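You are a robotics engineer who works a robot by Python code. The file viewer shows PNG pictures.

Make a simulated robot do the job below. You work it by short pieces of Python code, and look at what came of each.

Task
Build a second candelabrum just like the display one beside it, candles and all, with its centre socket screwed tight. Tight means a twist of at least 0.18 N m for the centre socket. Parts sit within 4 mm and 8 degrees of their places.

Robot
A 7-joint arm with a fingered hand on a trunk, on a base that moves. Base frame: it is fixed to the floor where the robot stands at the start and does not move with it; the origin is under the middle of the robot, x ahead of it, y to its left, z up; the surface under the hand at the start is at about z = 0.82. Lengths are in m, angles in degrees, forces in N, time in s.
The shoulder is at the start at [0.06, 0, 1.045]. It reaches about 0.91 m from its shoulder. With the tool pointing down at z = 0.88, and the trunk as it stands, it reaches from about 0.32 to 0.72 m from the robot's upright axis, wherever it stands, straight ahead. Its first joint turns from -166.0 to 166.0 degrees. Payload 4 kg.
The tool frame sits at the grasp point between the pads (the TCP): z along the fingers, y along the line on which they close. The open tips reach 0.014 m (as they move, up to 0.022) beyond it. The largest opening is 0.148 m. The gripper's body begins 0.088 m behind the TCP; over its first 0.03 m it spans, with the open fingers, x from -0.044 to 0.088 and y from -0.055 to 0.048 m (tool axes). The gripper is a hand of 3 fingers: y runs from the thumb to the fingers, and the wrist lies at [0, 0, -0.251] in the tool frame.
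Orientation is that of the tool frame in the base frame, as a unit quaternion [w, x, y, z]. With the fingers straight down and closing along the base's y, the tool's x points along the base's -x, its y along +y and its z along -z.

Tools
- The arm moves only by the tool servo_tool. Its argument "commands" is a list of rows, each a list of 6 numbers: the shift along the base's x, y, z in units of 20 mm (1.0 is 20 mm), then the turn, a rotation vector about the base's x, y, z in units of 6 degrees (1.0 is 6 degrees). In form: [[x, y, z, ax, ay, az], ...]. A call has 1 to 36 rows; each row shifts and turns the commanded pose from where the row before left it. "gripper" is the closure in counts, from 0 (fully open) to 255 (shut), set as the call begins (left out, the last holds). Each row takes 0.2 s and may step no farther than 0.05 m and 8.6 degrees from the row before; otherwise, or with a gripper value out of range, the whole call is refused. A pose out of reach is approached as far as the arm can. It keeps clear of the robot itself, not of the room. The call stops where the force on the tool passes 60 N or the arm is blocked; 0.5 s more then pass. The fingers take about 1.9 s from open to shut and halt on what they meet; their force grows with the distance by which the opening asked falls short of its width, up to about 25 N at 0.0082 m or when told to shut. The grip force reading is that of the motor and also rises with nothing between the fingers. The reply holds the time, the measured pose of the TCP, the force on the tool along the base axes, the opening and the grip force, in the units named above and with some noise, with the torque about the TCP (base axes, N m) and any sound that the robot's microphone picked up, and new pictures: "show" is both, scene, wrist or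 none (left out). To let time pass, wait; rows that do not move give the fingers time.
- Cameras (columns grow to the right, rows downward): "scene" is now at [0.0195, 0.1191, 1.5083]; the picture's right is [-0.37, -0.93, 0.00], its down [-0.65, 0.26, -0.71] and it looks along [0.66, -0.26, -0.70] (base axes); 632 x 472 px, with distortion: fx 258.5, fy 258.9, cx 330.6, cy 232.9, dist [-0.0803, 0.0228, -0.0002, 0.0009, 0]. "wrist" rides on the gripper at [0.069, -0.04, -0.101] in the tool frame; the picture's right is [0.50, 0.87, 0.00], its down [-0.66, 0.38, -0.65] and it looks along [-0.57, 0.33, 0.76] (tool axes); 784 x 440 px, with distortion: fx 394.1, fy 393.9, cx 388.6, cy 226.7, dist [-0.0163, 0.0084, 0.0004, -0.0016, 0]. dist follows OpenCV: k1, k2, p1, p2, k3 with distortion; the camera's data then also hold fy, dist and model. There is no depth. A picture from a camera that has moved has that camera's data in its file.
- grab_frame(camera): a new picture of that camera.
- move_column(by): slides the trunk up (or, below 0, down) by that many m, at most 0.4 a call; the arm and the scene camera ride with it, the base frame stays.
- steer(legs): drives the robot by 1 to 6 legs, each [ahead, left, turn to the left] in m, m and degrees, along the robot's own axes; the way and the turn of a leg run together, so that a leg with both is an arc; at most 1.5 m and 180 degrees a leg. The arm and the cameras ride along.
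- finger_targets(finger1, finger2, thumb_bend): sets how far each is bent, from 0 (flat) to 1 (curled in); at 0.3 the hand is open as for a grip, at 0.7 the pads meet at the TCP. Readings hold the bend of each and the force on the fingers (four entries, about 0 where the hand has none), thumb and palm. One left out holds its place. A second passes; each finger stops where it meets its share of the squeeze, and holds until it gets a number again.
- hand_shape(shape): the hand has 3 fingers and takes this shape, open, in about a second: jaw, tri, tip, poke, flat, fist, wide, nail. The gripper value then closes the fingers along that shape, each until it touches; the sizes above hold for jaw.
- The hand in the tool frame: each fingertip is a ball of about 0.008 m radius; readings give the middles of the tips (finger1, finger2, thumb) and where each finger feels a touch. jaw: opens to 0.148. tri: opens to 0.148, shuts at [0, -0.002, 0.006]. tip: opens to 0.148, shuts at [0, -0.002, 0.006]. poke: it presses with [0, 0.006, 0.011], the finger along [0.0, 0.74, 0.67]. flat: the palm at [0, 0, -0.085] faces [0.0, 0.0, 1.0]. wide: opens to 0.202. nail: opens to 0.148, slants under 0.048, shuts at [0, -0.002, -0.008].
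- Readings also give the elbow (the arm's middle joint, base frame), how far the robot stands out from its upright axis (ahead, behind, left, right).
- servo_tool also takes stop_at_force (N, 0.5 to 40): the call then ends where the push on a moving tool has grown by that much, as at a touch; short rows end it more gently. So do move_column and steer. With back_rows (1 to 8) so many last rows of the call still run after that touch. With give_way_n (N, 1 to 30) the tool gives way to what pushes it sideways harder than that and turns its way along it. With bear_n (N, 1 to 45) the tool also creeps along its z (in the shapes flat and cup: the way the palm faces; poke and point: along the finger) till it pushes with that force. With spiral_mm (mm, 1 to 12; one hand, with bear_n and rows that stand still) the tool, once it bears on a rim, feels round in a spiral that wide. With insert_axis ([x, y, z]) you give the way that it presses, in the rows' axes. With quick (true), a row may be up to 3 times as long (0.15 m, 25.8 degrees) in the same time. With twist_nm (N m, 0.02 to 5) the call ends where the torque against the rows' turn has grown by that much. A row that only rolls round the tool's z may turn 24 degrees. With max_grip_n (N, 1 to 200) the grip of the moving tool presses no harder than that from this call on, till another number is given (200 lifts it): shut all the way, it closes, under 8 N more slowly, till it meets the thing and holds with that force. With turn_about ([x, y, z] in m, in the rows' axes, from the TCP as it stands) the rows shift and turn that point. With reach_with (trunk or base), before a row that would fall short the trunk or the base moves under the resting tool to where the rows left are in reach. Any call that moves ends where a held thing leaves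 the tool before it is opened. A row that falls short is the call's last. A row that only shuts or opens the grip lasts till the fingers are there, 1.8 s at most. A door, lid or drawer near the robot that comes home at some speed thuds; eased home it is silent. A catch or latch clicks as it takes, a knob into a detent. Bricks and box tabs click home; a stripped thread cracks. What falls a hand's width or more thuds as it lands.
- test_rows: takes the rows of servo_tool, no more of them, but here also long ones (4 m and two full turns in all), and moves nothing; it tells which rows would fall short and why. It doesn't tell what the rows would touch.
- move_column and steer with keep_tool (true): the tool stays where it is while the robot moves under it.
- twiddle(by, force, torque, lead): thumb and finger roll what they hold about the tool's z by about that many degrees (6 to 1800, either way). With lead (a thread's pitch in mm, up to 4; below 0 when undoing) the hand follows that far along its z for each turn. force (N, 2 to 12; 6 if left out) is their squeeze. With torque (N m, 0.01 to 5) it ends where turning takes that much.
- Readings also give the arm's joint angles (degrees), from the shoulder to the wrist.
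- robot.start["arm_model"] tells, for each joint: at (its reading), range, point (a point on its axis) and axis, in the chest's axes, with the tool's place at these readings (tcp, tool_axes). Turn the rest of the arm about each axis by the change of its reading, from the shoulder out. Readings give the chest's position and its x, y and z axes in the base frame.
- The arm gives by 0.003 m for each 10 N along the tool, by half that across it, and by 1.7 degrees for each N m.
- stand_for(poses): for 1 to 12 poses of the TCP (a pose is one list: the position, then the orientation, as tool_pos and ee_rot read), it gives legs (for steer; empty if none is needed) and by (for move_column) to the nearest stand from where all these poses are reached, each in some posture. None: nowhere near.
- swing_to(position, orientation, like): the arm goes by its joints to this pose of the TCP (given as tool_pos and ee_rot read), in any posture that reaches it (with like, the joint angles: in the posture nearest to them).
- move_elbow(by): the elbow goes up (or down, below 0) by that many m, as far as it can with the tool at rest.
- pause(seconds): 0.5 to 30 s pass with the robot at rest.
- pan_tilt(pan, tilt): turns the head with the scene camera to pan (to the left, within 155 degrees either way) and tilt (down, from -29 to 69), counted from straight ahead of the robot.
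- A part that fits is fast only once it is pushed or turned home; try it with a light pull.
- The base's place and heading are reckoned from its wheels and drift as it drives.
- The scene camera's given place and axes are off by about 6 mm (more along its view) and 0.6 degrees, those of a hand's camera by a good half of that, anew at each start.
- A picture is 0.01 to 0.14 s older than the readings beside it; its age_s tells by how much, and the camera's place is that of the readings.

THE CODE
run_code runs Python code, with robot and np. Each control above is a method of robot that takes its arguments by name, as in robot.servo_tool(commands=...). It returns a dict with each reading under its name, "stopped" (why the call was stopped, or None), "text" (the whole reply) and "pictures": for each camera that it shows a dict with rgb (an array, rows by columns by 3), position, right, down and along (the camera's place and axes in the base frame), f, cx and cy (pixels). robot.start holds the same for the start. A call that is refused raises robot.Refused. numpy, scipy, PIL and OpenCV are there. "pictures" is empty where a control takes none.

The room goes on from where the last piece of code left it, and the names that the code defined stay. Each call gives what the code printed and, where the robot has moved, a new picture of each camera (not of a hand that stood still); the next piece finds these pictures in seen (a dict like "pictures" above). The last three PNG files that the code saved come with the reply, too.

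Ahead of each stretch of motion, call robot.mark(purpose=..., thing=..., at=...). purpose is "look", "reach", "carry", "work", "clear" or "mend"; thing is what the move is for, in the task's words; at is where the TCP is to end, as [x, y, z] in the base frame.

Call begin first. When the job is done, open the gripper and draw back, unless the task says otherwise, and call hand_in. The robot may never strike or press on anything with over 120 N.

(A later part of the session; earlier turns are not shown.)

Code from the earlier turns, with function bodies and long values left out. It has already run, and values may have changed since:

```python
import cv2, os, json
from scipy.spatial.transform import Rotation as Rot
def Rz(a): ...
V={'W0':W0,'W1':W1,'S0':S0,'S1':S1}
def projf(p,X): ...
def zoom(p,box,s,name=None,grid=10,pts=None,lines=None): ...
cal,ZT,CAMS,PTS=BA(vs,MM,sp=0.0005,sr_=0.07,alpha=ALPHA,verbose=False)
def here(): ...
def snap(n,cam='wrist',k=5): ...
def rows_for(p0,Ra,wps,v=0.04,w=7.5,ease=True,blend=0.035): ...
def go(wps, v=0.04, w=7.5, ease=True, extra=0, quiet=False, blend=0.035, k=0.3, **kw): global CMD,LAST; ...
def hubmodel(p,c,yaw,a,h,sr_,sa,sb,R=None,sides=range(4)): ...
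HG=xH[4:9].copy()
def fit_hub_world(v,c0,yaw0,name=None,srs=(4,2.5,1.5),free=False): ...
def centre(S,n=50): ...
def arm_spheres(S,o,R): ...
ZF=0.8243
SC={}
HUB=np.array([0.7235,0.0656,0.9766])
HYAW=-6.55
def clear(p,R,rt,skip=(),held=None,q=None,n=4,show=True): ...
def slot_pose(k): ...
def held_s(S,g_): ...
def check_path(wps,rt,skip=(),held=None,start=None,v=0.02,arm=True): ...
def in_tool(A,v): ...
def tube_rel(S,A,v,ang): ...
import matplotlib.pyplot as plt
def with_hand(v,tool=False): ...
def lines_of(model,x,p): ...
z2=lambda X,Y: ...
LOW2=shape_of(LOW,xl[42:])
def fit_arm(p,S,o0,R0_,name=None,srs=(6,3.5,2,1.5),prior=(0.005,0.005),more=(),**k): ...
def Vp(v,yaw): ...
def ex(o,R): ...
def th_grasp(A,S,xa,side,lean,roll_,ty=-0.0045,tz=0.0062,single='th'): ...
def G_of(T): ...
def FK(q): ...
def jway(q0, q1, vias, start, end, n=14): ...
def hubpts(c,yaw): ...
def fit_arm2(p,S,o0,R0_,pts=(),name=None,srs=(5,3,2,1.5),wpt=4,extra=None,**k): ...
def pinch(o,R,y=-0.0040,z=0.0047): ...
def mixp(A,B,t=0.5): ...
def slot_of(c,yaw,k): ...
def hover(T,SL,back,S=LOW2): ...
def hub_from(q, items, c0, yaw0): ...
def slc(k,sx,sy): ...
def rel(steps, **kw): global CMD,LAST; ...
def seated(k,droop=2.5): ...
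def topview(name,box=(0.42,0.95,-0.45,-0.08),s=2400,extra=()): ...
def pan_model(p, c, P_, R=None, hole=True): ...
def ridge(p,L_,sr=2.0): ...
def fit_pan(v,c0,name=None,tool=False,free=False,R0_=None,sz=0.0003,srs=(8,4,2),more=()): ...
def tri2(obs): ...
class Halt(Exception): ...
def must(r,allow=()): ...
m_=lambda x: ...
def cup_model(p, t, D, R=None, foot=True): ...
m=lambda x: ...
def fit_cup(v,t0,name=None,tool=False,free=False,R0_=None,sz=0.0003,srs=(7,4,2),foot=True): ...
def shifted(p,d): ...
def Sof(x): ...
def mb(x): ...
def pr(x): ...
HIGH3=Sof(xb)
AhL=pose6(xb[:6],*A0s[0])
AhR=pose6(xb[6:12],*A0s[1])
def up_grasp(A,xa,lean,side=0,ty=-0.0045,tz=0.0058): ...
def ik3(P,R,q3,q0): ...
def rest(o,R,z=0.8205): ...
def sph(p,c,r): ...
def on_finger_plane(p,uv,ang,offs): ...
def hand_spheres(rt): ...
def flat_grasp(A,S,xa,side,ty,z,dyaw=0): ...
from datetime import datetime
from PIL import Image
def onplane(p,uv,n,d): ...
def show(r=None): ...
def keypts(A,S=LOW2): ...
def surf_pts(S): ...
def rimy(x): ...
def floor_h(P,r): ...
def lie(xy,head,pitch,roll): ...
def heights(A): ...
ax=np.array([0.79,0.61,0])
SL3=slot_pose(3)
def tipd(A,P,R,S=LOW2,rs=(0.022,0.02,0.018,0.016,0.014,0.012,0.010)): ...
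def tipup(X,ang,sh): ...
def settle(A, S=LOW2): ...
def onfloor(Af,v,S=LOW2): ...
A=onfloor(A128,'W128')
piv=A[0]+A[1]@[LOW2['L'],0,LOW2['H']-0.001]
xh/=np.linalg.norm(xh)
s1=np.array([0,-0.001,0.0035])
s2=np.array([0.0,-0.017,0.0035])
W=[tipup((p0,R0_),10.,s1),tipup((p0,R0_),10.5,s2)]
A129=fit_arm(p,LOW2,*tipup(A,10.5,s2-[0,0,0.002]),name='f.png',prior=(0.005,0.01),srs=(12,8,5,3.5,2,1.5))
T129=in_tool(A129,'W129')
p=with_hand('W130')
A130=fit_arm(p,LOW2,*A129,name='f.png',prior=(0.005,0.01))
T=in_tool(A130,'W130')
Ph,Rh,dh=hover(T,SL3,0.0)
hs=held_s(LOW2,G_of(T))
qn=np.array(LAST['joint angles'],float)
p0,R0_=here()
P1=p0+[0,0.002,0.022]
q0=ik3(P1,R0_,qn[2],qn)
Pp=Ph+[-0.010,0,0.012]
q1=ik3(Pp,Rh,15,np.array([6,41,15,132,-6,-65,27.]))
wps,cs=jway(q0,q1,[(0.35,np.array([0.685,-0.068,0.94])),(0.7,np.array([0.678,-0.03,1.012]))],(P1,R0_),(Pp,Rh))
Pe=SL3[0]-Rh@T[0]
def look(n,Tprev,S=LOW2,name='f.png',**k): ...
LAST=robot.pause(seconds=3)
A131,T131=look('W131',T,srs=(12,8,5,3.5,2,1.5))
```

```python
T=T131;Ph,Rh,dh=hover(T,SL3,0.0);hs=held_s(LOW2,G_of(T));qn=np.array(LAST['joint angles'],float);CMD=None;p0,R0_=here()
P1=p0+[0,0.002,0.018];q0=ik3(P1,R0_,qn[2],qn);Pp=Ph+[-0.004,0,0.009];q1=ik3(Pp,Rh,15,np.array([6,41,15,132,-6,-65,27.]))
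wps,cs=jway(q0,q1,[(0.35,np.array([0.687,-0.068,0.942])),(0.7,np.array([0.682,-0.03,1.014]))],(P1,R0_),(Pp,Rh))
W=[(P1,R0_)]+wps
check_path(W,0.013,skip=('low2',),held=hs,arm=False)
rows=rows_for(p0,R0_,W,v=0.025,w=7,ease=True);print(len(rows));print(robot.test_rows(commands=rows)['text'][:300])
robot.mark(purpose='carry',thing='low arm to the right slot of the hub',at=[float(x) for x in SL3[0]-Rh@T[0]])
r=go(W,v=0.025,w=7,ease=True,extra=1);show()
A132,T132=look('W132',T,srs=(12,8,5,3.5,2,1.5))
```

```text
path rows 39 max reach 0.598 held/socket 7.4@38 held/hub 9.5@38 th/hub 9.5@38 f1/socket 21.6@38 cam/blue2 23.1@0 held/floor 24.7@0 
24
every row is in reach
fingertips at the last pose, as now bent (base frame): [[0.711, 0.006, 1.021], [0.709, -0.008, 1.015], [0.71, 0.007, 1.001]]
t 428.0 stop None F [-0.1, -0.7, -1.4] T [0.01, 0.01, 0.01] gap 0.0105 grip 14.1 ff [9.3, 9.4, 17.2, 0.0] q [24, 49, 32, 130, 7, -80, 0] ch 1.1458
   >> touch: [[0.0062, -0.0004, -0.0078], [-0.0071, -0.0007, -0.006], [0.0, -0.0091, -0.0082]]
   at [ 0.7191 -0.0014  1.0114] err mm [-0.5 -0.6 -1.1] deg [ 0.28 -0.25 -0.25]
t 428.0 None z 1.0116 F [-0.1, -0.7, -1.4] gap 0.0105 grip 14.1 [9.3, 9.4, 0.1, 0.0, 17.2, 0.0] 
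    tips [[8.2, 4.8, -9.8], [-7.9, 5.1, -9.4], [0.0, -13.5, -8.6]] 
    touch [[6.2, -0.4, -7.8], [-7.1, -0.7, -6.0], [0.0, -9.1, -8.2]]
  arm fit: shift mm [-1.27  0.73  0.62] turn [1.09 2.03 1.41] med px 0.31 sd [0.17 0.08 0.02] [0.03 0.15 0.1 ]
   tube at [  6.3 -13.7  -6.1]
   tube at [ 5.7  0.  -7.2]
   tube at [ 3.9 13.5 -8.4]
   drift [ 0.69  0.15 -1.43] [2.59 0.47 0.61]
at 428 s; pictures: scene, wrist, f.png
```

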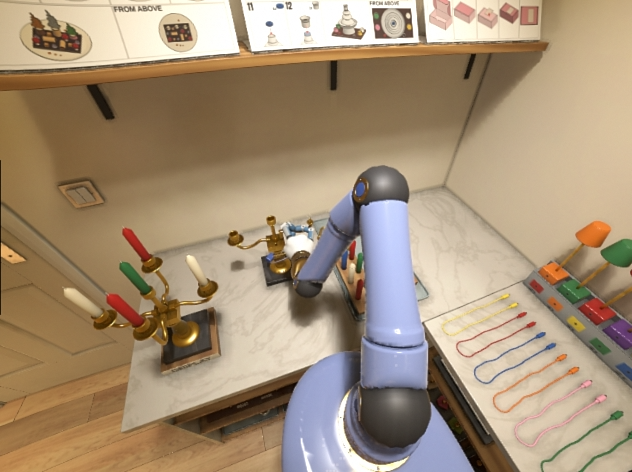

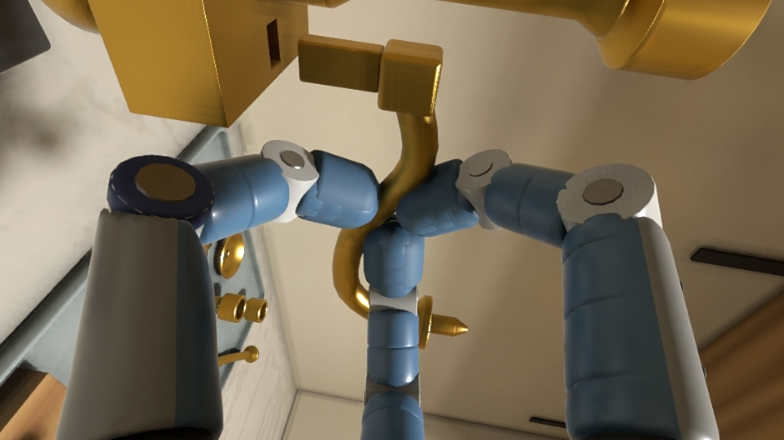

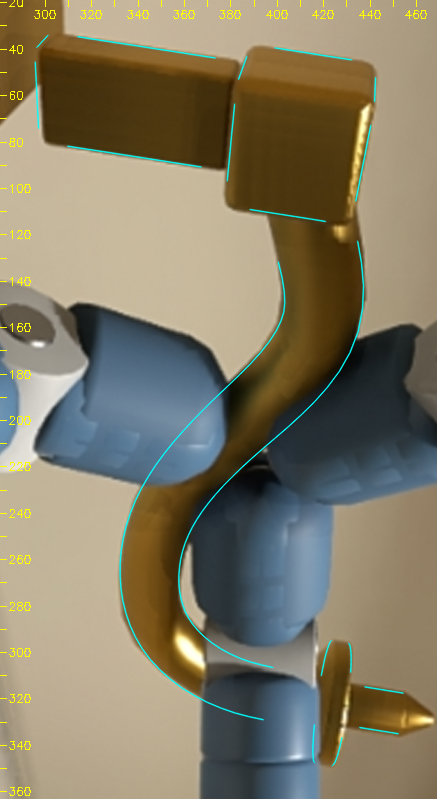

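```python
c,yw=fit_hub_world('W132',HUB,HYAW,srs=(10,6,4,2.5,1.5))
pp=CAMS['W132']
mh=lambda x:hubmodel(pp,x[:3],x[3],*HG,R=np.eye(3))
ls=lines_of(mh,np.r_[c,yw],pp)
zoom(pp,(80,0,460,140),5,'h.png',lines=ls)
zoom(pp,(250,0,330,100),12,'h2.png',pts=projf(pp,np.array([c+Rz(yw)@slc(3,sx,sy) for sx in (-1,1) for sy in (-1,1)])))
SL=slot_of(c,yw,3);print('slot',SL[0]);tip=A132[0]+A132[1]@[0,0,-LOW2['tz']]
print('tip in slot frame',(SL[1].T@(tip-SL[0])*1e3).round(2),'rot',np.degrees(Rot.from_matrix(SL[1].T@A132[1]).as_rotvec()).round(2));print(HG)
```

```text
W132 hub [0.7236 0.0654 0.9765] yaw -6.21 tilt [0.02 0.17]
slot [0.7214 0.0446 0.9765]
tip in slot frame [-0.18 -6.47  8.84] rot [-1.93  1.16  0.82]
[0.0293 0.0055 0.0209 0.0053 0.0034]
at 428 s; pictures: h.png, h2.png
```

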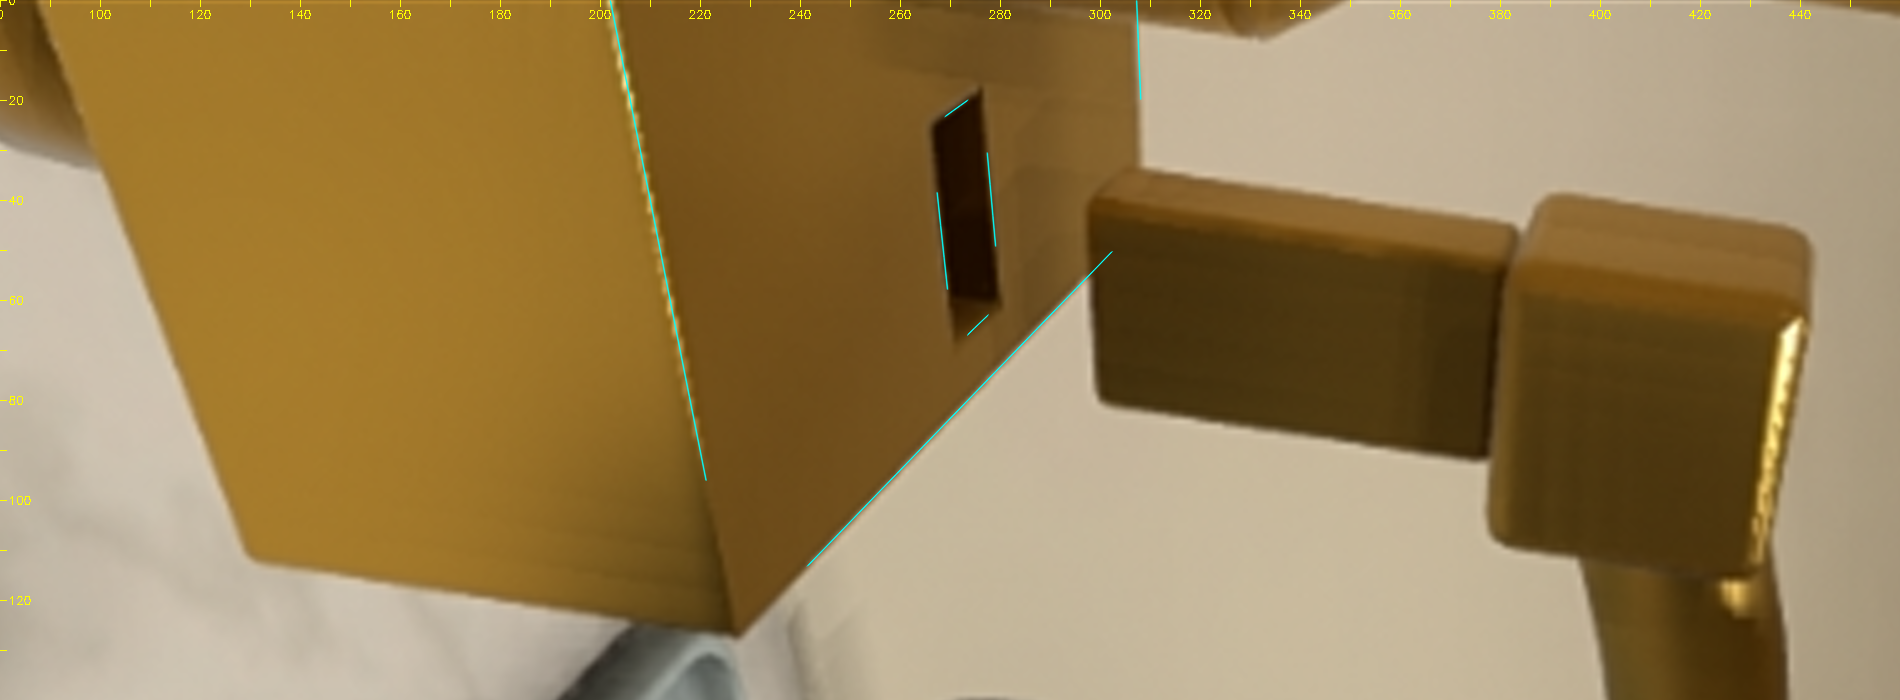

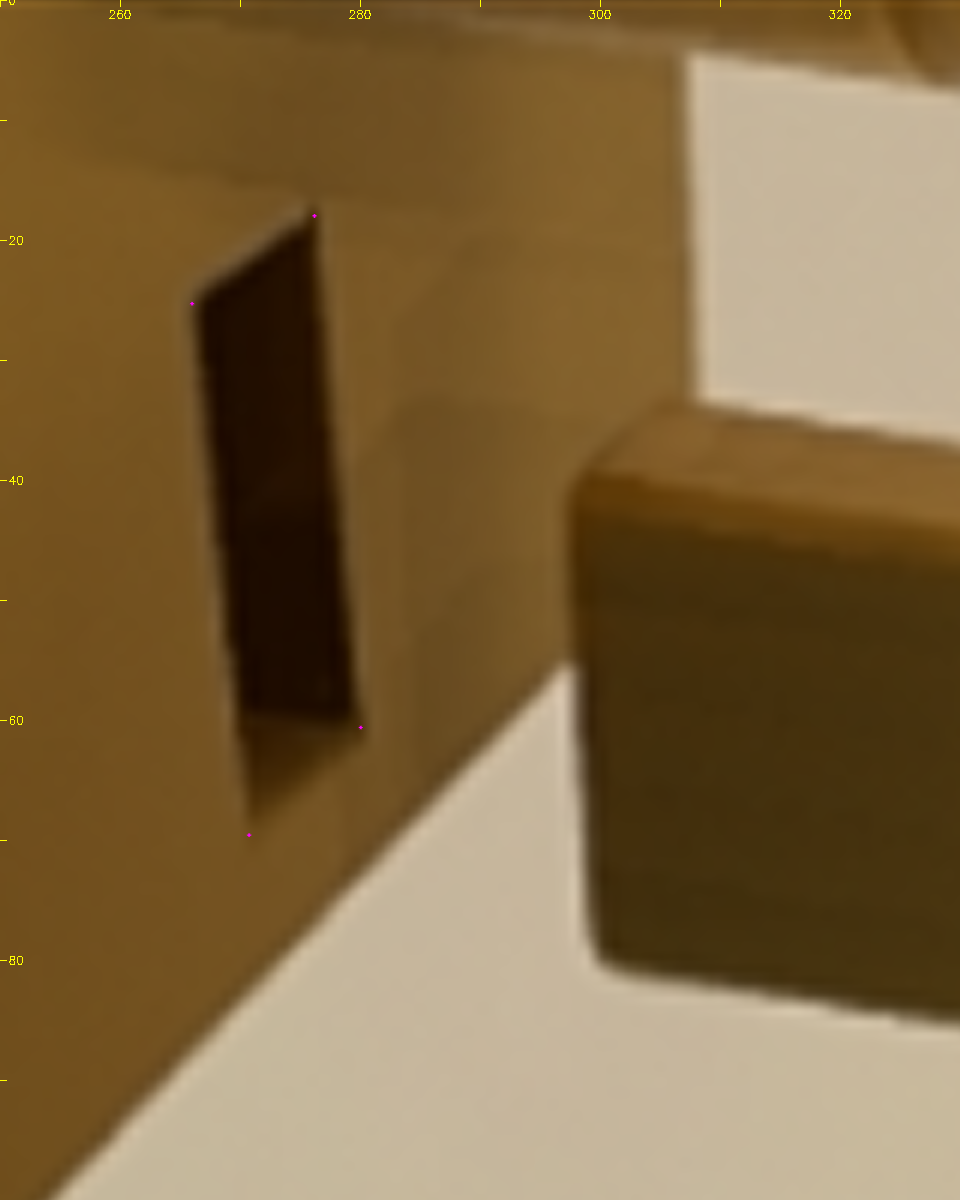

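```python
T=T132;Ph,Rh,dh=hover(T,SL,0.0)
r=go([(Ph+[0,0,0.002],Rh)],v=0.004,w=1.5,ease=True);show()
A133,T133=look('W133',T)
c,yw=fit_hub_world('W133',HUB,HYAW,srs=(8,4,2.5,1.5));SL=slot_of(c,yw,3)
def tipin(A,SL,S=LOW2):
    tip=A[0]+A[1]@[0,0,-S['tz']];e=SL[1].T@(tip-SL[0]);print('tip in slot frame',(e*1e3).round(2),'rot',np.degrees(Rot.from_matrix(SL[1].T@A[1]).as_rotvec()).round(2));return e
tipin(A133,SL)
pp=CAMS['W133']
zoom(pp,(250,0,400,110),10,'h2.png',pts=projf(pp,np.array([c+Rz(yw)@slc(3,sx,sy) for sx in (-1,1) for sy in (-1,1)])));
```

```text
t 429.0 stop None F [-0.4, 0.0, -0.5] T [0.01, 0.0, 0.0] gap 0.0105 grip 14.3 ff [9.3, 9.4, 17.2, 0.0] q [22, 52, 30, 128, 7, -84, 0] ch 1.1458
   >> touch: [[0.0074, 0.0, -0.0078], [-0.0075, -0.0013, -0.0052], [-0.0004, -0.0091, -0.0072]]
   at [ 0.7241 -0.0011  1.0057] err mm [ 0.1  0.7 -0.1] deg [-0.01 -0.15  0.1 ]
t 429.0 None z 1.0057 F [-0.4, 0.0, -0.5] gap 0.0105 grip 14.3 [9.3, 9.4, 0.1, 0.0, 17.2, 0.0] 
    tips [[8.2, 4.8, -9.8], [-7.9, 5.1, -9.4], [0.0, -13.5, -8.6]] 
    touch [[7.4, 0.0, -7.8], [-7.5, -1.3, -5.2], [-0.4, -9.1, -7.2]]
  arm fit: shift mm [-0.39  0.19 -0.01] turn [0.03 0.13 0.15] med px 0.26 sd [0.12 0.06 0.02] [0.03 0.15 0.09]
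   tube at [  6.4 -13.6  -6.4]
   tube at [ 5.8  0.1 -7.5]
   tube at [ 4.  13.6 -8.7]
   drift [ 0.1  -0.1  -0.41] [ 0.18  0.09 -0.01]
W133 hub [0.7227 0.066  0.9771] yaw -6.5 tilt [0.04 0.19]
tip in slot frame [-0.3   0.63  1.32] rot [0.01 0.02 0.54]
at 429 s; pictures: scene, wrist, f.png, h2.png
```

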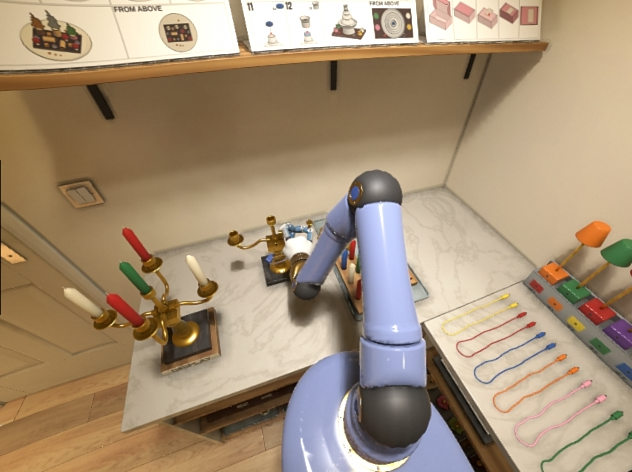

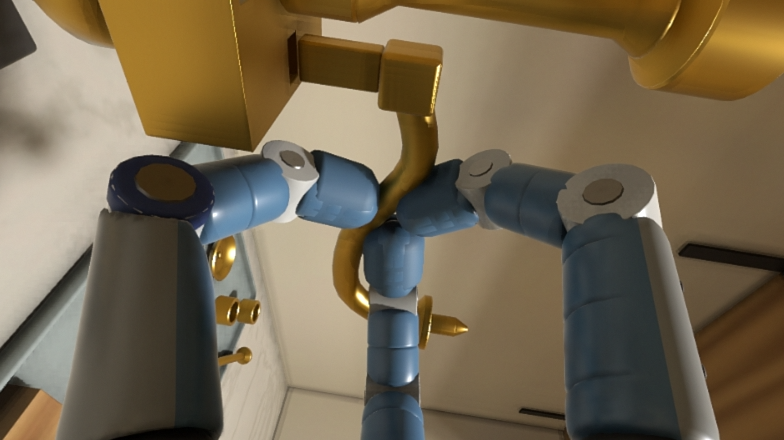

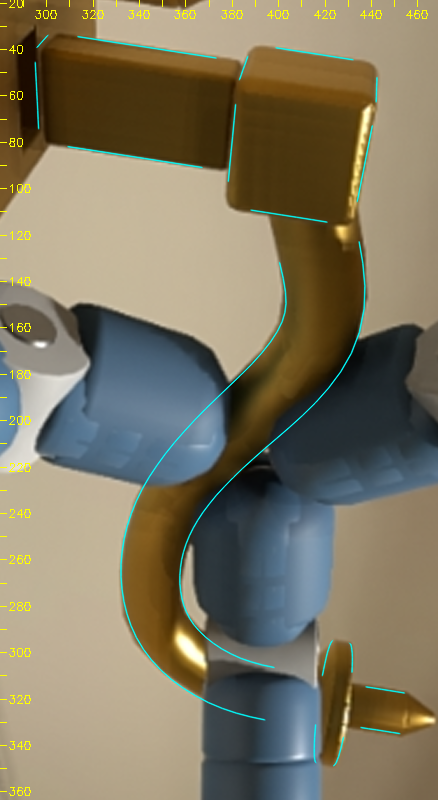

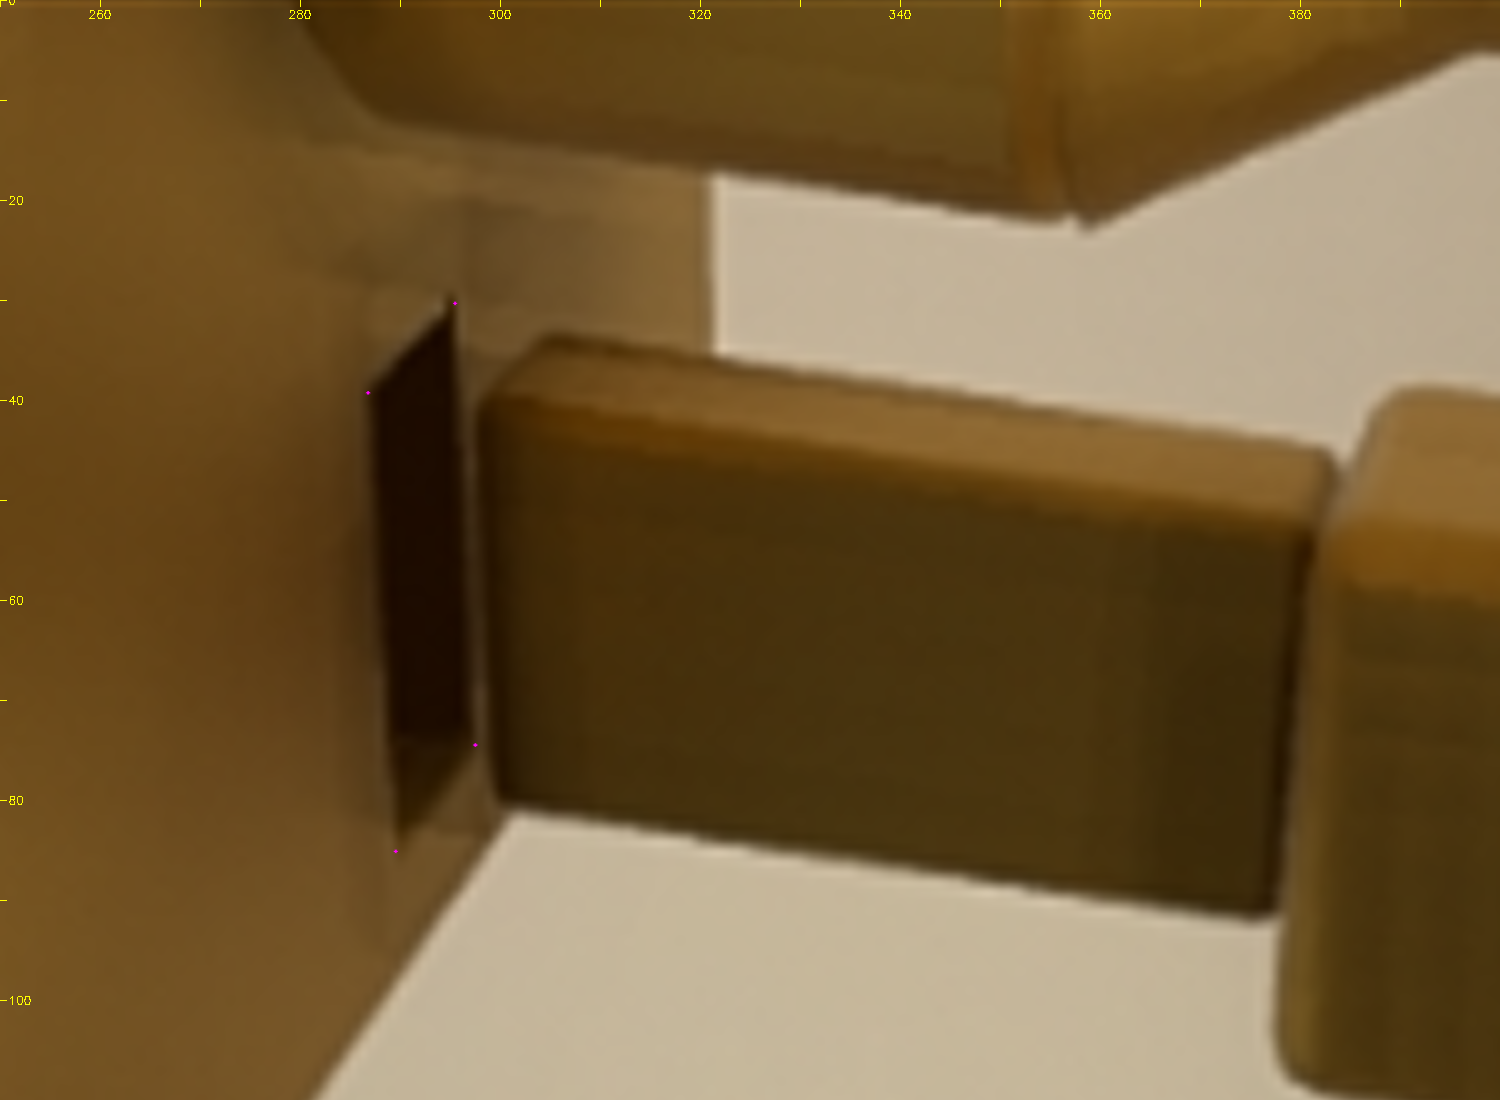

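```python
robot.mark(purpose='work',thing='low arm: tenon into the right slot',at=[float(x) for x in SL[0]-Rh@T[0]])
d=SL[1]@[0.0004,-0.0004,0]
r=rel([(d+[0,0,-0.0008],1),([0,0,-0.0052],4)],stop_at_force=1.8);show()
A134,T134=look('W134',T132,tenon=False) if False else (None,None)
snap('W134');pp=CAMS['W134']
c,yw=fit_hub_world('W134',HUB,HYAW,srs=(8,4,2.5,1.5));SL=slot_of(c,yw,3)
p=with_hand('W134');A134=fit_arm(p,LOW2,V['W134']['tcp']+V['W134']['R']@T132[0],V['W134']['R']@T132[1],name='f.png',prior=(0.005,0.01),tenon=False);tipin(A134,SL)
zoom(pp,(250,0,400,110),10,'h2.png',pts=projf(pp,np.array([c+Rz(yw)@slc(3,sx,sy) for sx in (-1,1) for sy in (-1,1)])));
```

```text
t 430.4 stop None F [0.2, -0.3, -0.8] T [0.05, 0.02, -0.02] gap 0.0108 grip 14.1 ff [9.9, 9.5, 17.9, 0.0] q [22, 53, 30, 128, 6, -84, 0] ch 1.1458
   >> touch: [[0.007, -0.0001, -0.0079], [-0.0063, -0.0018, -0.0048], [-0.0003, -0.0099, -0.0082]]
   at [ 0.7241 -0.0021  1.0001] moved mm [ 0.1 -1.  -5.6] asked [-0.4 -0.4 -6. ]
t 430.4 None z 1.0001 F [0.2, -0.3, -0.8] gap 0.0108 grip 14.1 [9.9, 9.5, 0.0, 0.0, 17.9, 0.0] 
    tips [[8.2, 4.8, -9.8], [-9.9, 5.3, -9.8], [0.0, -13.5, -8.6]] 
    touch [[7.0, -0.1, -7.9], [-6.3, -1.8, -4.8], [-0.3, -9.9, -8.2]]
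W134 hub [0.7228 0.066  0.9771] yaw -6.06 tilt [-0.06  0.  ]
  arm fit: shift mm [-0.41  0.18  0.86] turn [1.23 0.59 0.29] med px 0.32 sd [0.23 0.1  0.02] [0.03 0.18 0.13]
tip in slot frame [ 0.32  0.36 -3.43] rot [-0.58  1.16  0.2 ]
at 430 s; pictures: scene, wrist, f.png, h2.png
```

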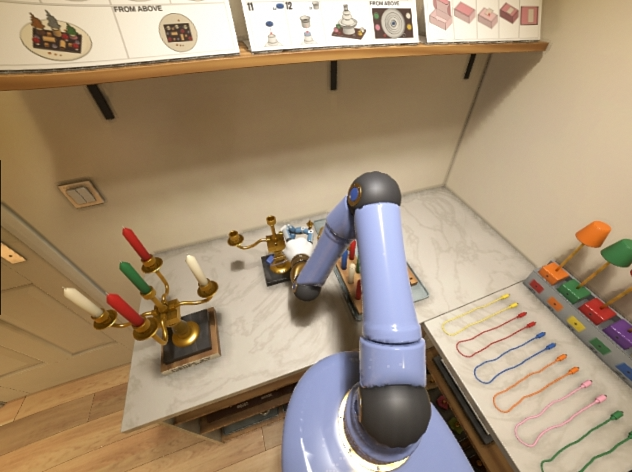

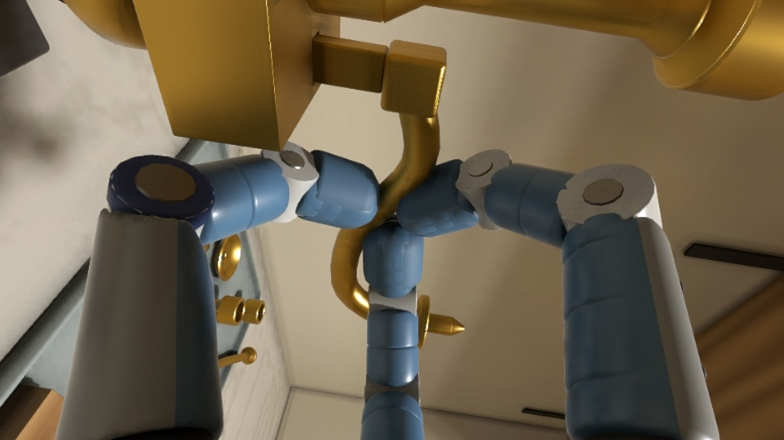

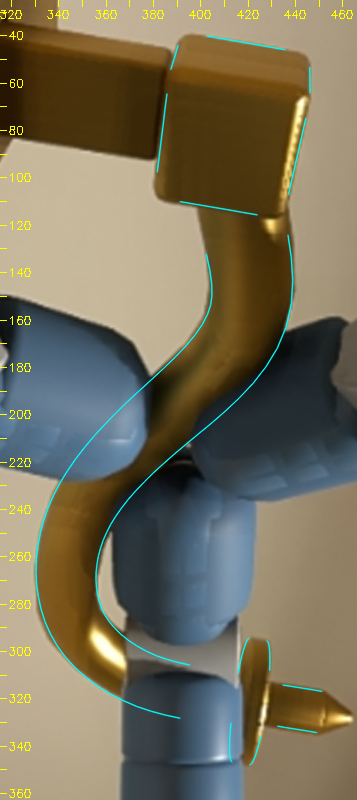

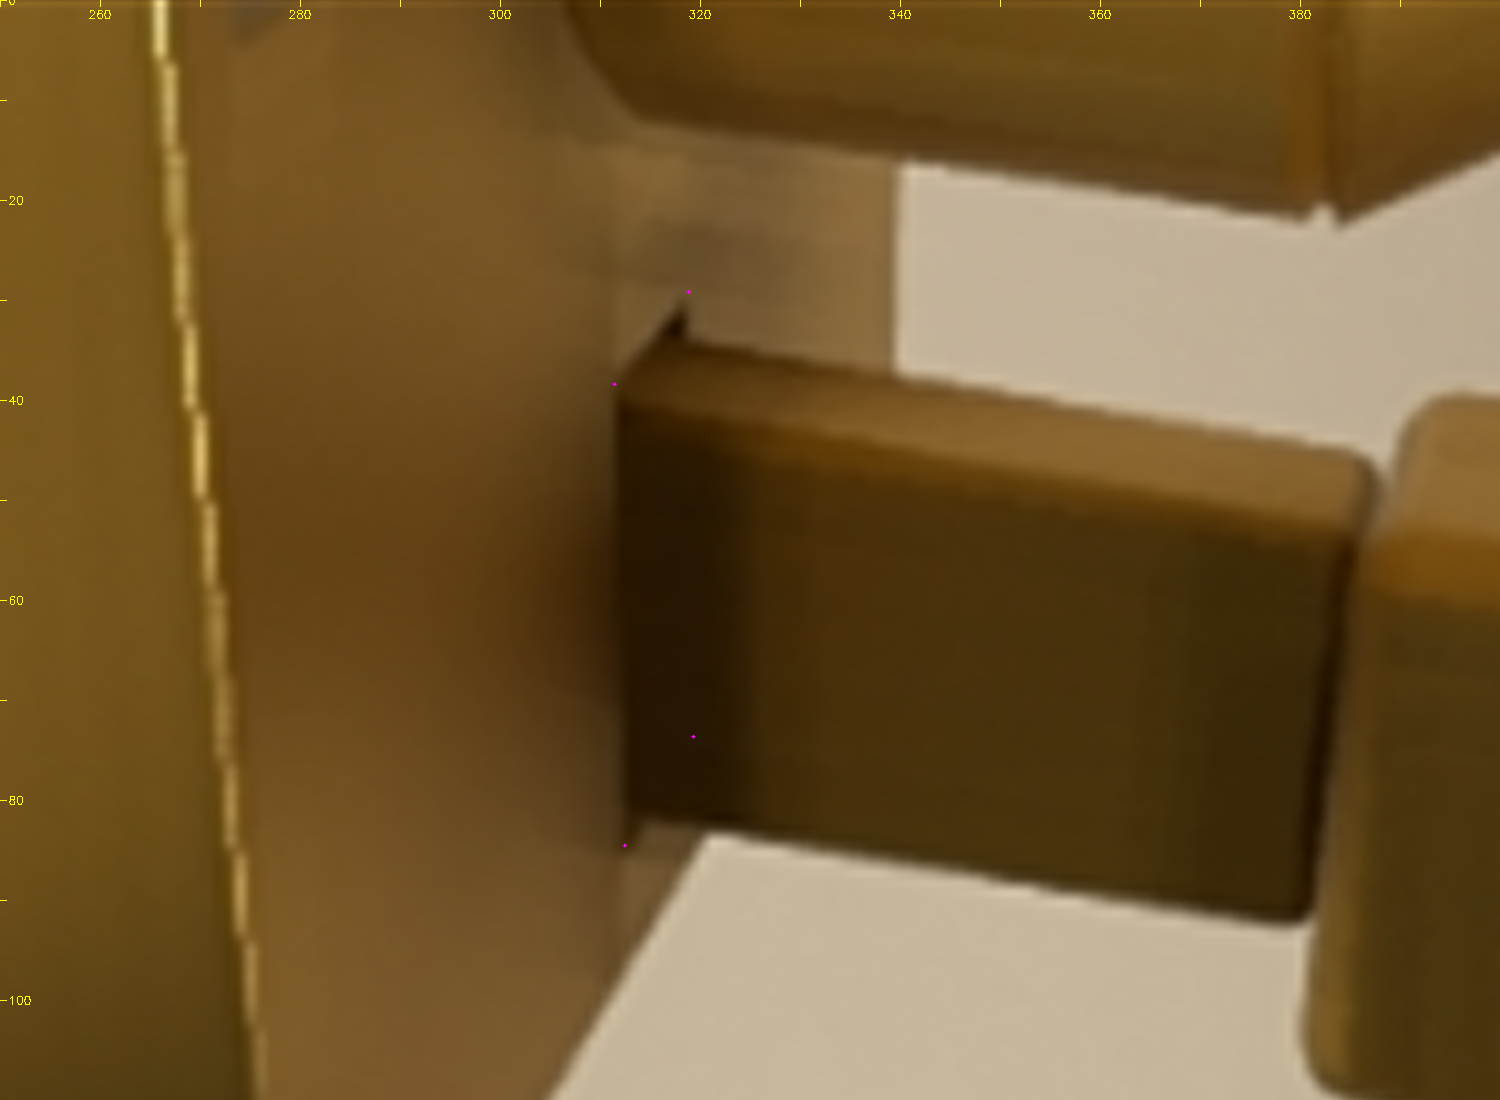

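```python
T=in_tool(A134,'W134')
w=SL[1]@[0.3,-0.8,0];p0=V['W134']['tcp'];tip=A134[0]+A134[1]@[0,0,-LOW2['tz']]
d=np.cross(np.radians(w),p0-tip)+SL[1]@[-0.0003,-0.0002,0]
r=rel([(d+[0,0,-0.004],2,w),([0,0,-0.010],4),([0,0,-0.005],4)],stop_at_force=2.5);show()
snap('W135');pp=CAMS['W135']
c,yw=fit_hub_world('W135',HUB,HYAW,srs=(8,4,2.5,1.5));SL=slot_of(c,yw,3)
p=with_hand('W135');A135=fit_arm(p,LOW2,V['W135']['tcp']+V['W135']['R']@T[0],V['W135']['R']@T[1],name='f.png',prior=(0.005,0.01),tenon=False);tipin(A135,SL)
zoom(pp,(300,0,480,130),9,'h2.png');
```

```text
t 433.1 stop stopped in row 10: the force on the tool changed by as much as was asked; the commanded pose now lies on the row's line, as far along as the tool got F [-0.3, -1.1, 1.7] T [0.06, 0.0, -0.01] gap 0.0109 grip 13.8 ff [10.6, 9.4, 17.0, 0.0] q [21, 56, 28, 127, 5, -86, 0] ch 1.1458
   >> touch: [[0.007, 0.0005, -0.0092], [-0.0074, -0.0011, -0.0049], [-0.0015, -0.0091, -0.0073]]
   >> stopped in row 10: the force on the tool changed by as much as was asked; the commanded pose now lies on the row's line, as far along as the tool got
   at [ 0.7243 -0.      0.9825] moved mm [  0.1   2.  -17.6] asked [ -0.3   0.7 -18.3]
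t 433.1 stopped in row 10: the force on the tool changed by as much as was asked; the commanded pose now lies on the row's line, as far along as the tool got z 0.9821 F [-0.3, -1.1, 1.7] gap 0.0109 grip 13.8 [10.6, 9.4, 0.1, 0.0, 17.0, 0.0] 
    tips [[8.3, 6.3, -11.1], [-9.3, 4.7, -10.1], [0.4, -14.2, -10.2]] 
    touch [[7.0, 0.5, -9.2], [-7.4, -1.1, -4.9], [-1.5, -9.1, -7.3]]
W135 hub [0.7123 0.0811 0.9767] yaw 15.41 tilt [0.06 0.14]
  arm fit: shift mm [-0.13 -0.12  0.95] turn [ 1.11  0.52 -0.24] med px 0.33 sd [0.22 0.1  0.02] [0.03 0.19 0.13]
tip in slot frame [ 14.4   -0.97 -20.38] rot [ -0.57   1.59 -21.37]
at 433 s; pictures: scene, wrist, f.png, h2.png
```

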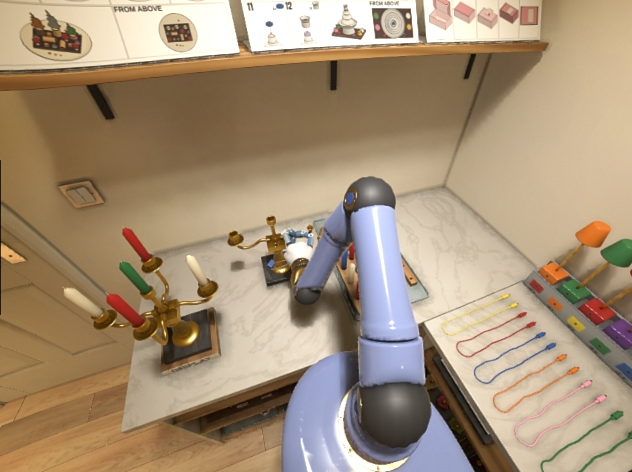

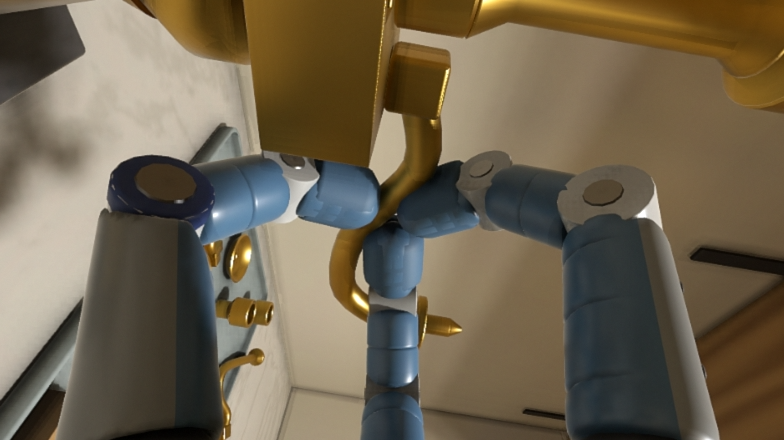

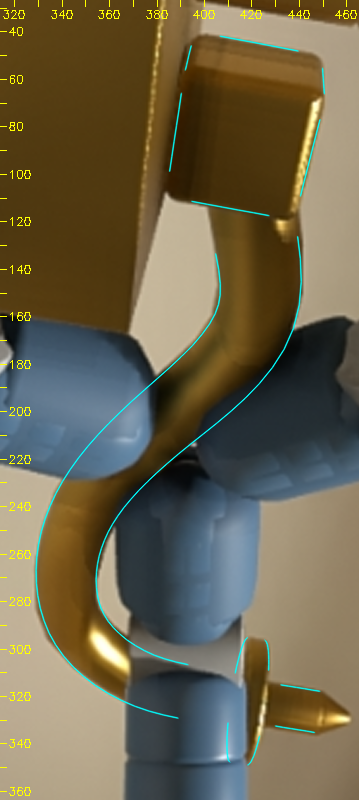

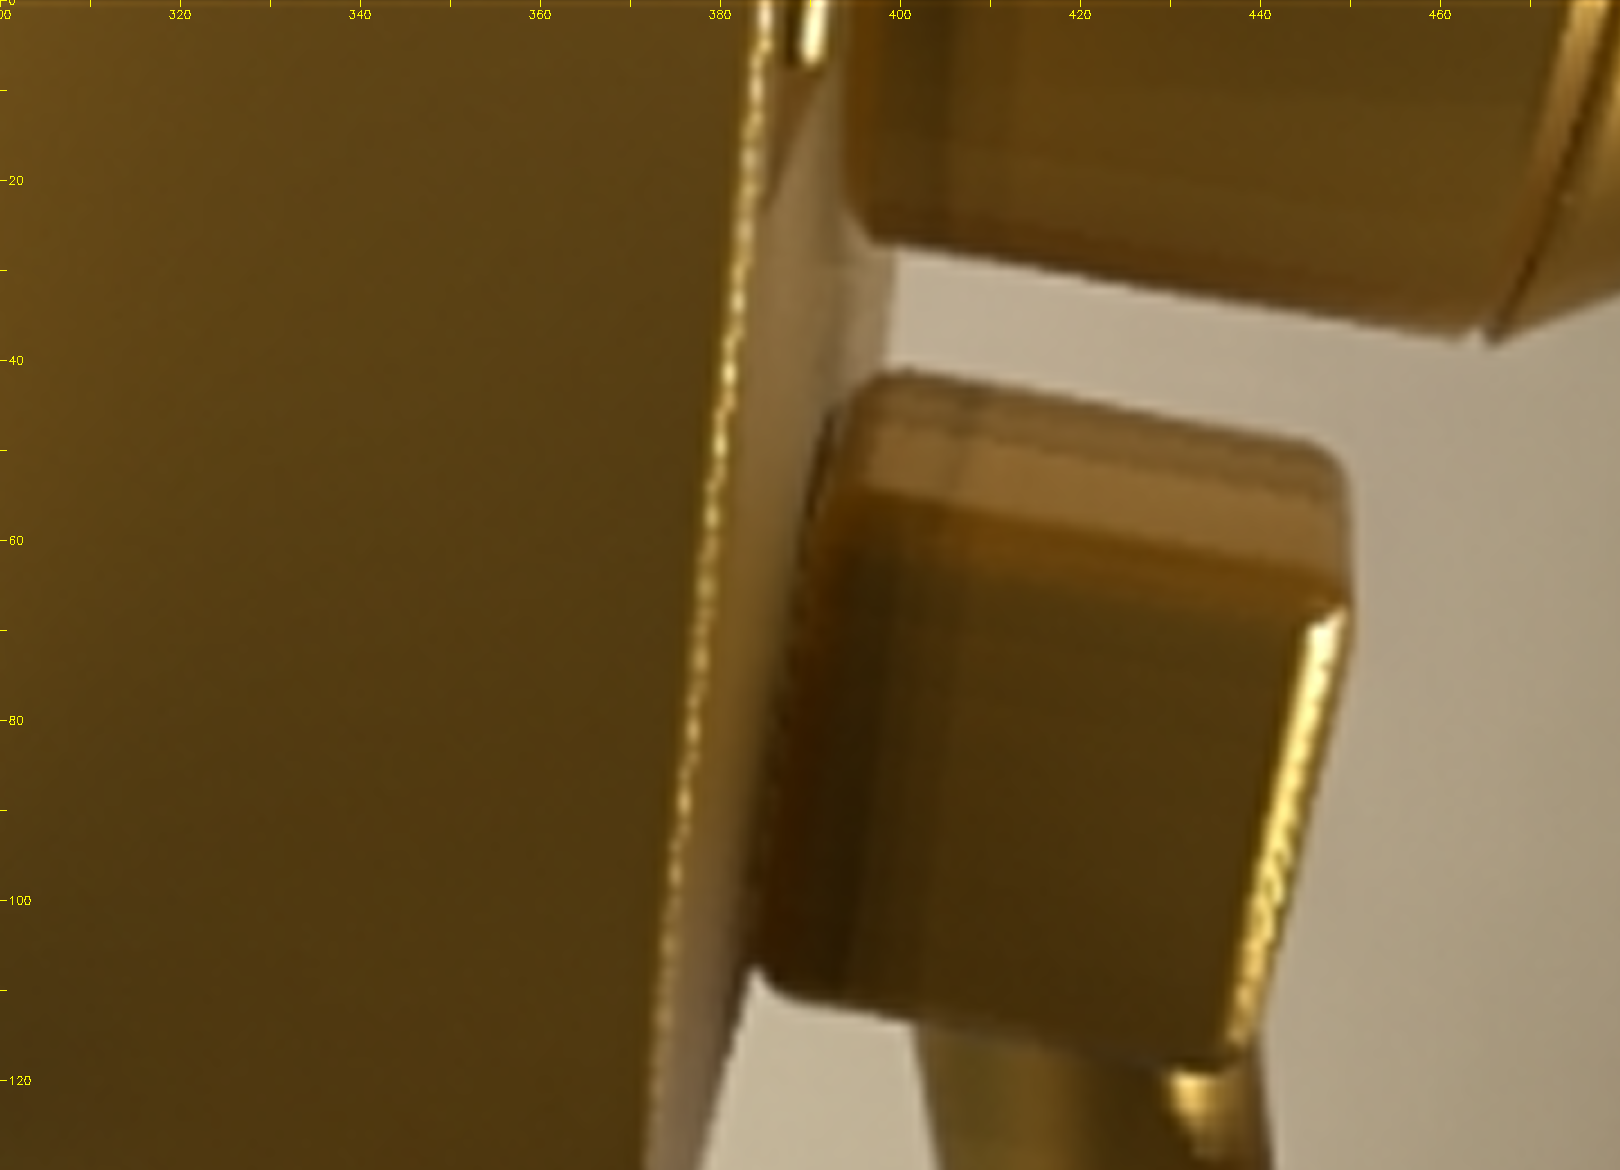

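```python
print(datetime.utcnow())
AR=(A135[0].copy(),A135[1].copy());SL3=slot_pose(3);SC['low2']=arm_spheres(LOW2,*SL3)
print({k:(np.round(v,4).tolist()) for k,v in HIGH3.items()})
for nm,Aa in (('highL',AhL),('highR',AhR)):
    print(nm,Aa[0],Aa[1].round(3).tolist())
    c,t=centre(HIGH3,21);w=Aa[0]+c@Aa[1].T
    for a,b in zip(c,w): print('   arm',(a[[0,2]]*1e3).round(1),'world',b.round(4),'h %.1f'%((b[2]-ZF)*1e3))
import matplotlib
matplotlib.use('Agg')
import matplotlib.pyplot as plt
fig,ax=plt.subplots(figsize=(13,13))
for k,s in SC.items():
    if k in('display','low4'): continue
    for x,y,z,r_ in s: ax.add_patch(plt.Circle((-y,x),r_,color=plt.cm.viridis((z-0.82)/0.25),alpha=0.5,lw=0))
    ax.text(-s[:,1].mean(),s[:,0].mean(),k,color='r')
ax.set_xlim(-0.25,0.47);ax.set_ylim(0.38,1.0);ax.set_aspect('equal');ax.grid();plt.tight_layout();plt.savefig('map.png',dpi=100);plt.close()
```

```text
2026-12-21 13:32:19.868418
{'r': 0.0046, 'bx0': -0.0058, 'bx1': 0.0074, 'by': 0.0058, 'bz': 0.0134, 'tx': 0.0048, 'ty': 0.0027, 'tz': 0.0204, 'pr': 0.0107, 'pinr': 0.0035, 'z0': 0.0114, 'L': 0.0699, 'H': 0.0731, 'cp': [[0.017, 0.0115], [0.0298, 0.0012], [0.045, -0.0072], [0.0602, -0.0068], [0.0687, 0.0046], [0.0704, 0.0221], [0.0701, 0.045]]}
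highL [ 0.8299 -0.212   0.8309] [[0.445, -0.176, -0.878], [0.895, 0.074, 0.439], [-0.012, -0.982, 0.19]]
   arm [ 9.  11.4] world [ 0.824  -0.199   0.8329] h 8.6
   arm [15.9 11.7] world [ 0.8268 -0.1927  0.8329] h 8.6
   arm [21.8  9. ] world [ 0.8317 -0.1886  0.8323] h 8.0
   arm [26.9  4.1] world [ 0.8383 -0.1862  0.8313] h 7.0
   arm [32.1 -0.8] world [ 0.8449 -0.1837  0.8303] h 6.0
   arm [37.8 -4.4] world [ 0.8507 -0.1801  0.8296] h 5.3
   arm [44.3 -7. ] world [ 0.8557 -0.1755  0.829 ] h 4.7
   arm [51.3 -8.3] world [ 0.8601 -0.1697  0.8287] h 4.4
   arm [58.2 -7.6] world [ 0.8625 -0.1633  0.8287] h 4.4
   arm [63.8 -4.1] world [ 0.8619 -0.1567  0.8293] h 5.0
   arm [67.7  1.9] world [ 0.8584 -0.1506  0.8304] h 6.1
   arm [69.7  8.6] world [ 0.8535 -0.1458  0.8317] h 7.4
   arm [70.4 15.4] world [ 0.8478 -0.1423  0.833 ] h 8.7
   arm [70.4 22.2] world [ 0.8417 -0.1393  0.8343] h 10.0
   arm [70.3 29.1] world [ 0.8357 -0.1364  0.8356] h 11.3
   arm [70.2 35.9] world [ 0.8297 -0.1334  0.8369] h 12.6
   arm [70.2 42.7] world [ 0.8236 -0.1304  0.8382] h 13.9
   arm [70.1 49.6] world [ 0.8176 -0.1275  0.8395] h 15.2
   arm [70.  56.4] world [ 0.8116 -0.1245  0.8408] h 16.5
   arm [70.  63.3] world [ 0.8055 -0.1216  0.8421] h 17.8
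   arm [69.9 70.1] world [ 0.7995 -0.1187  0.8434] h 19.1
highR [ 0.7222 -0.3937  0.8412] [[0.845, 0.028, 0.534], [0.511, 0.251, -0.822], [-0.157, 0.967, 0.198]]
   arm [ 9.  11.4] world [ 0.7359 -0.3984  0.8421] h 17.8
   arm [15.9 11.7] world [ 0.7419 -0.3952  0.8411] h 16.8
   arm [21.8  9. ] world [ 0.7454 -0.39    0.8396] h 15.3
   arm [26.9  4.1] world [ 0.7471 -0.3833  0.8378] h 13.5
   arm [32.1 -0.8] world [ 0.7489 -0.3767  0.836 ] h 11.7
   arm [37.8 -4.4] world [ 0.7518 -0.3707  0.8344] h 10.1
   arm [44.3 -7. ] world [ 0.7559 -0.3654  0.8329] h 8.6
   arm [51.3 -8.3] world [ 0.7612 -0.3607  0.8315] h 7.2
   arm [58.2 -7.6] world [ 0.7673 -0.3577  0.8306] h 6.3
   arm [63.8 -4.1] world [ 0.7739 -0.3578  0.8304] h 6.1
   arm [67.7  1.9] world [ 0.7804 -0.3607  0.831 ] h 6.7
   arm [69.7  8.6] world [ 0.7857 -0.3651  0.832 ] h 7.7
   arm [70.4 15.4] world [ 0.7899 -0.3704  0.8332] h 8.9
   arm [70.4 22.2] world [ 0.7935 -0.376   0.8346] h 10.3
   arm [70.3 29.1] world [ 0.7971 -0.3817  0.836 ] h 11.7
   arm [70.2 35.9] world [ 0.8007 -0.3874  0.8373] h 13.0
   arm [70.2 42.7] world [ 0.8043 -0.393   0.8387] h 14.4
   arm [70.1 49.6] world [ 0.8079 -0.3986  0.8401] h 15.8
   arm [70.  56.4] world [ 0.8115 -0.4043  0.8414] h 17.1
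   arm [70.  63.3] world [ 0.8151 -0.41    0.8428] h 18.5
   arm [69.9 70.1] world [ 0.8187 -0.4156  0.8442] h 19.9
Traceback (most recent call last):
  File "code242", line 9, in <module>
    import matplotlib
ModuleNotFoundError: No module named 'matplotlib'
at 433 s; pictures: none, as the robot has not moved
```

```python
def plan(name='map.png',extra=(),box=(0.38,1.0,-0.47,0.27),s=2200):
    x0,x1,y0,y1=box;im=np.full((int((x1-x0)*s),int((y1-y0)*s),3),255,np.uint8);px=lambda x,y:(int((y1-y)*s),int((x1-x)*s))
    for x in np.arange(0.4,1.01,0.05): cv2.line(im,px(x,y0),px(x,y1),(220,220,220));cv2.putText(im,'%.2f'%x,(2,px(x,0)[1]),0,0.5,(0,0,0))
    for y in np.arange(-0.45,0.3,0.05): cv2.line(im,px(x0,y),px(x1,y),(220,220,220));cv2.putText(im,'%.2f'%y,(px(0,y)[0],im.shape[0]-4),0,0.5,(0,0,0))
    al=np.concatenate([v for k,v in SC.items() if k not in('display','low4')]+list(extra));al=al[np.argsort(al[:,2])]
    for x,y,z,r_ in al:
        c=cv2.applyColorMap(np.uint8([[np.clip((z-0.82)/0.28,0,1)*255]]),cv2.COLORMAP_VIRIDIS)[0,0][::-1];cv2.circle(im,px(x,y),max(1,int(r_*s)),tuple(int(a) for a in c),-1)
    for k,v in SC.items():
        if k not in('display','low4'): cv2.putText(im,k,px(v[:,0].mean(),v[:,1].mean()),0,0.6,(255,0,0),2)
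    Image.fromarray(im).save(name)
plan()
print(SC['low4'].mean(0))
```

```text
[0.7322 0.1543 0.9866 0.0039]
at 433 s; pictures: map.png
```

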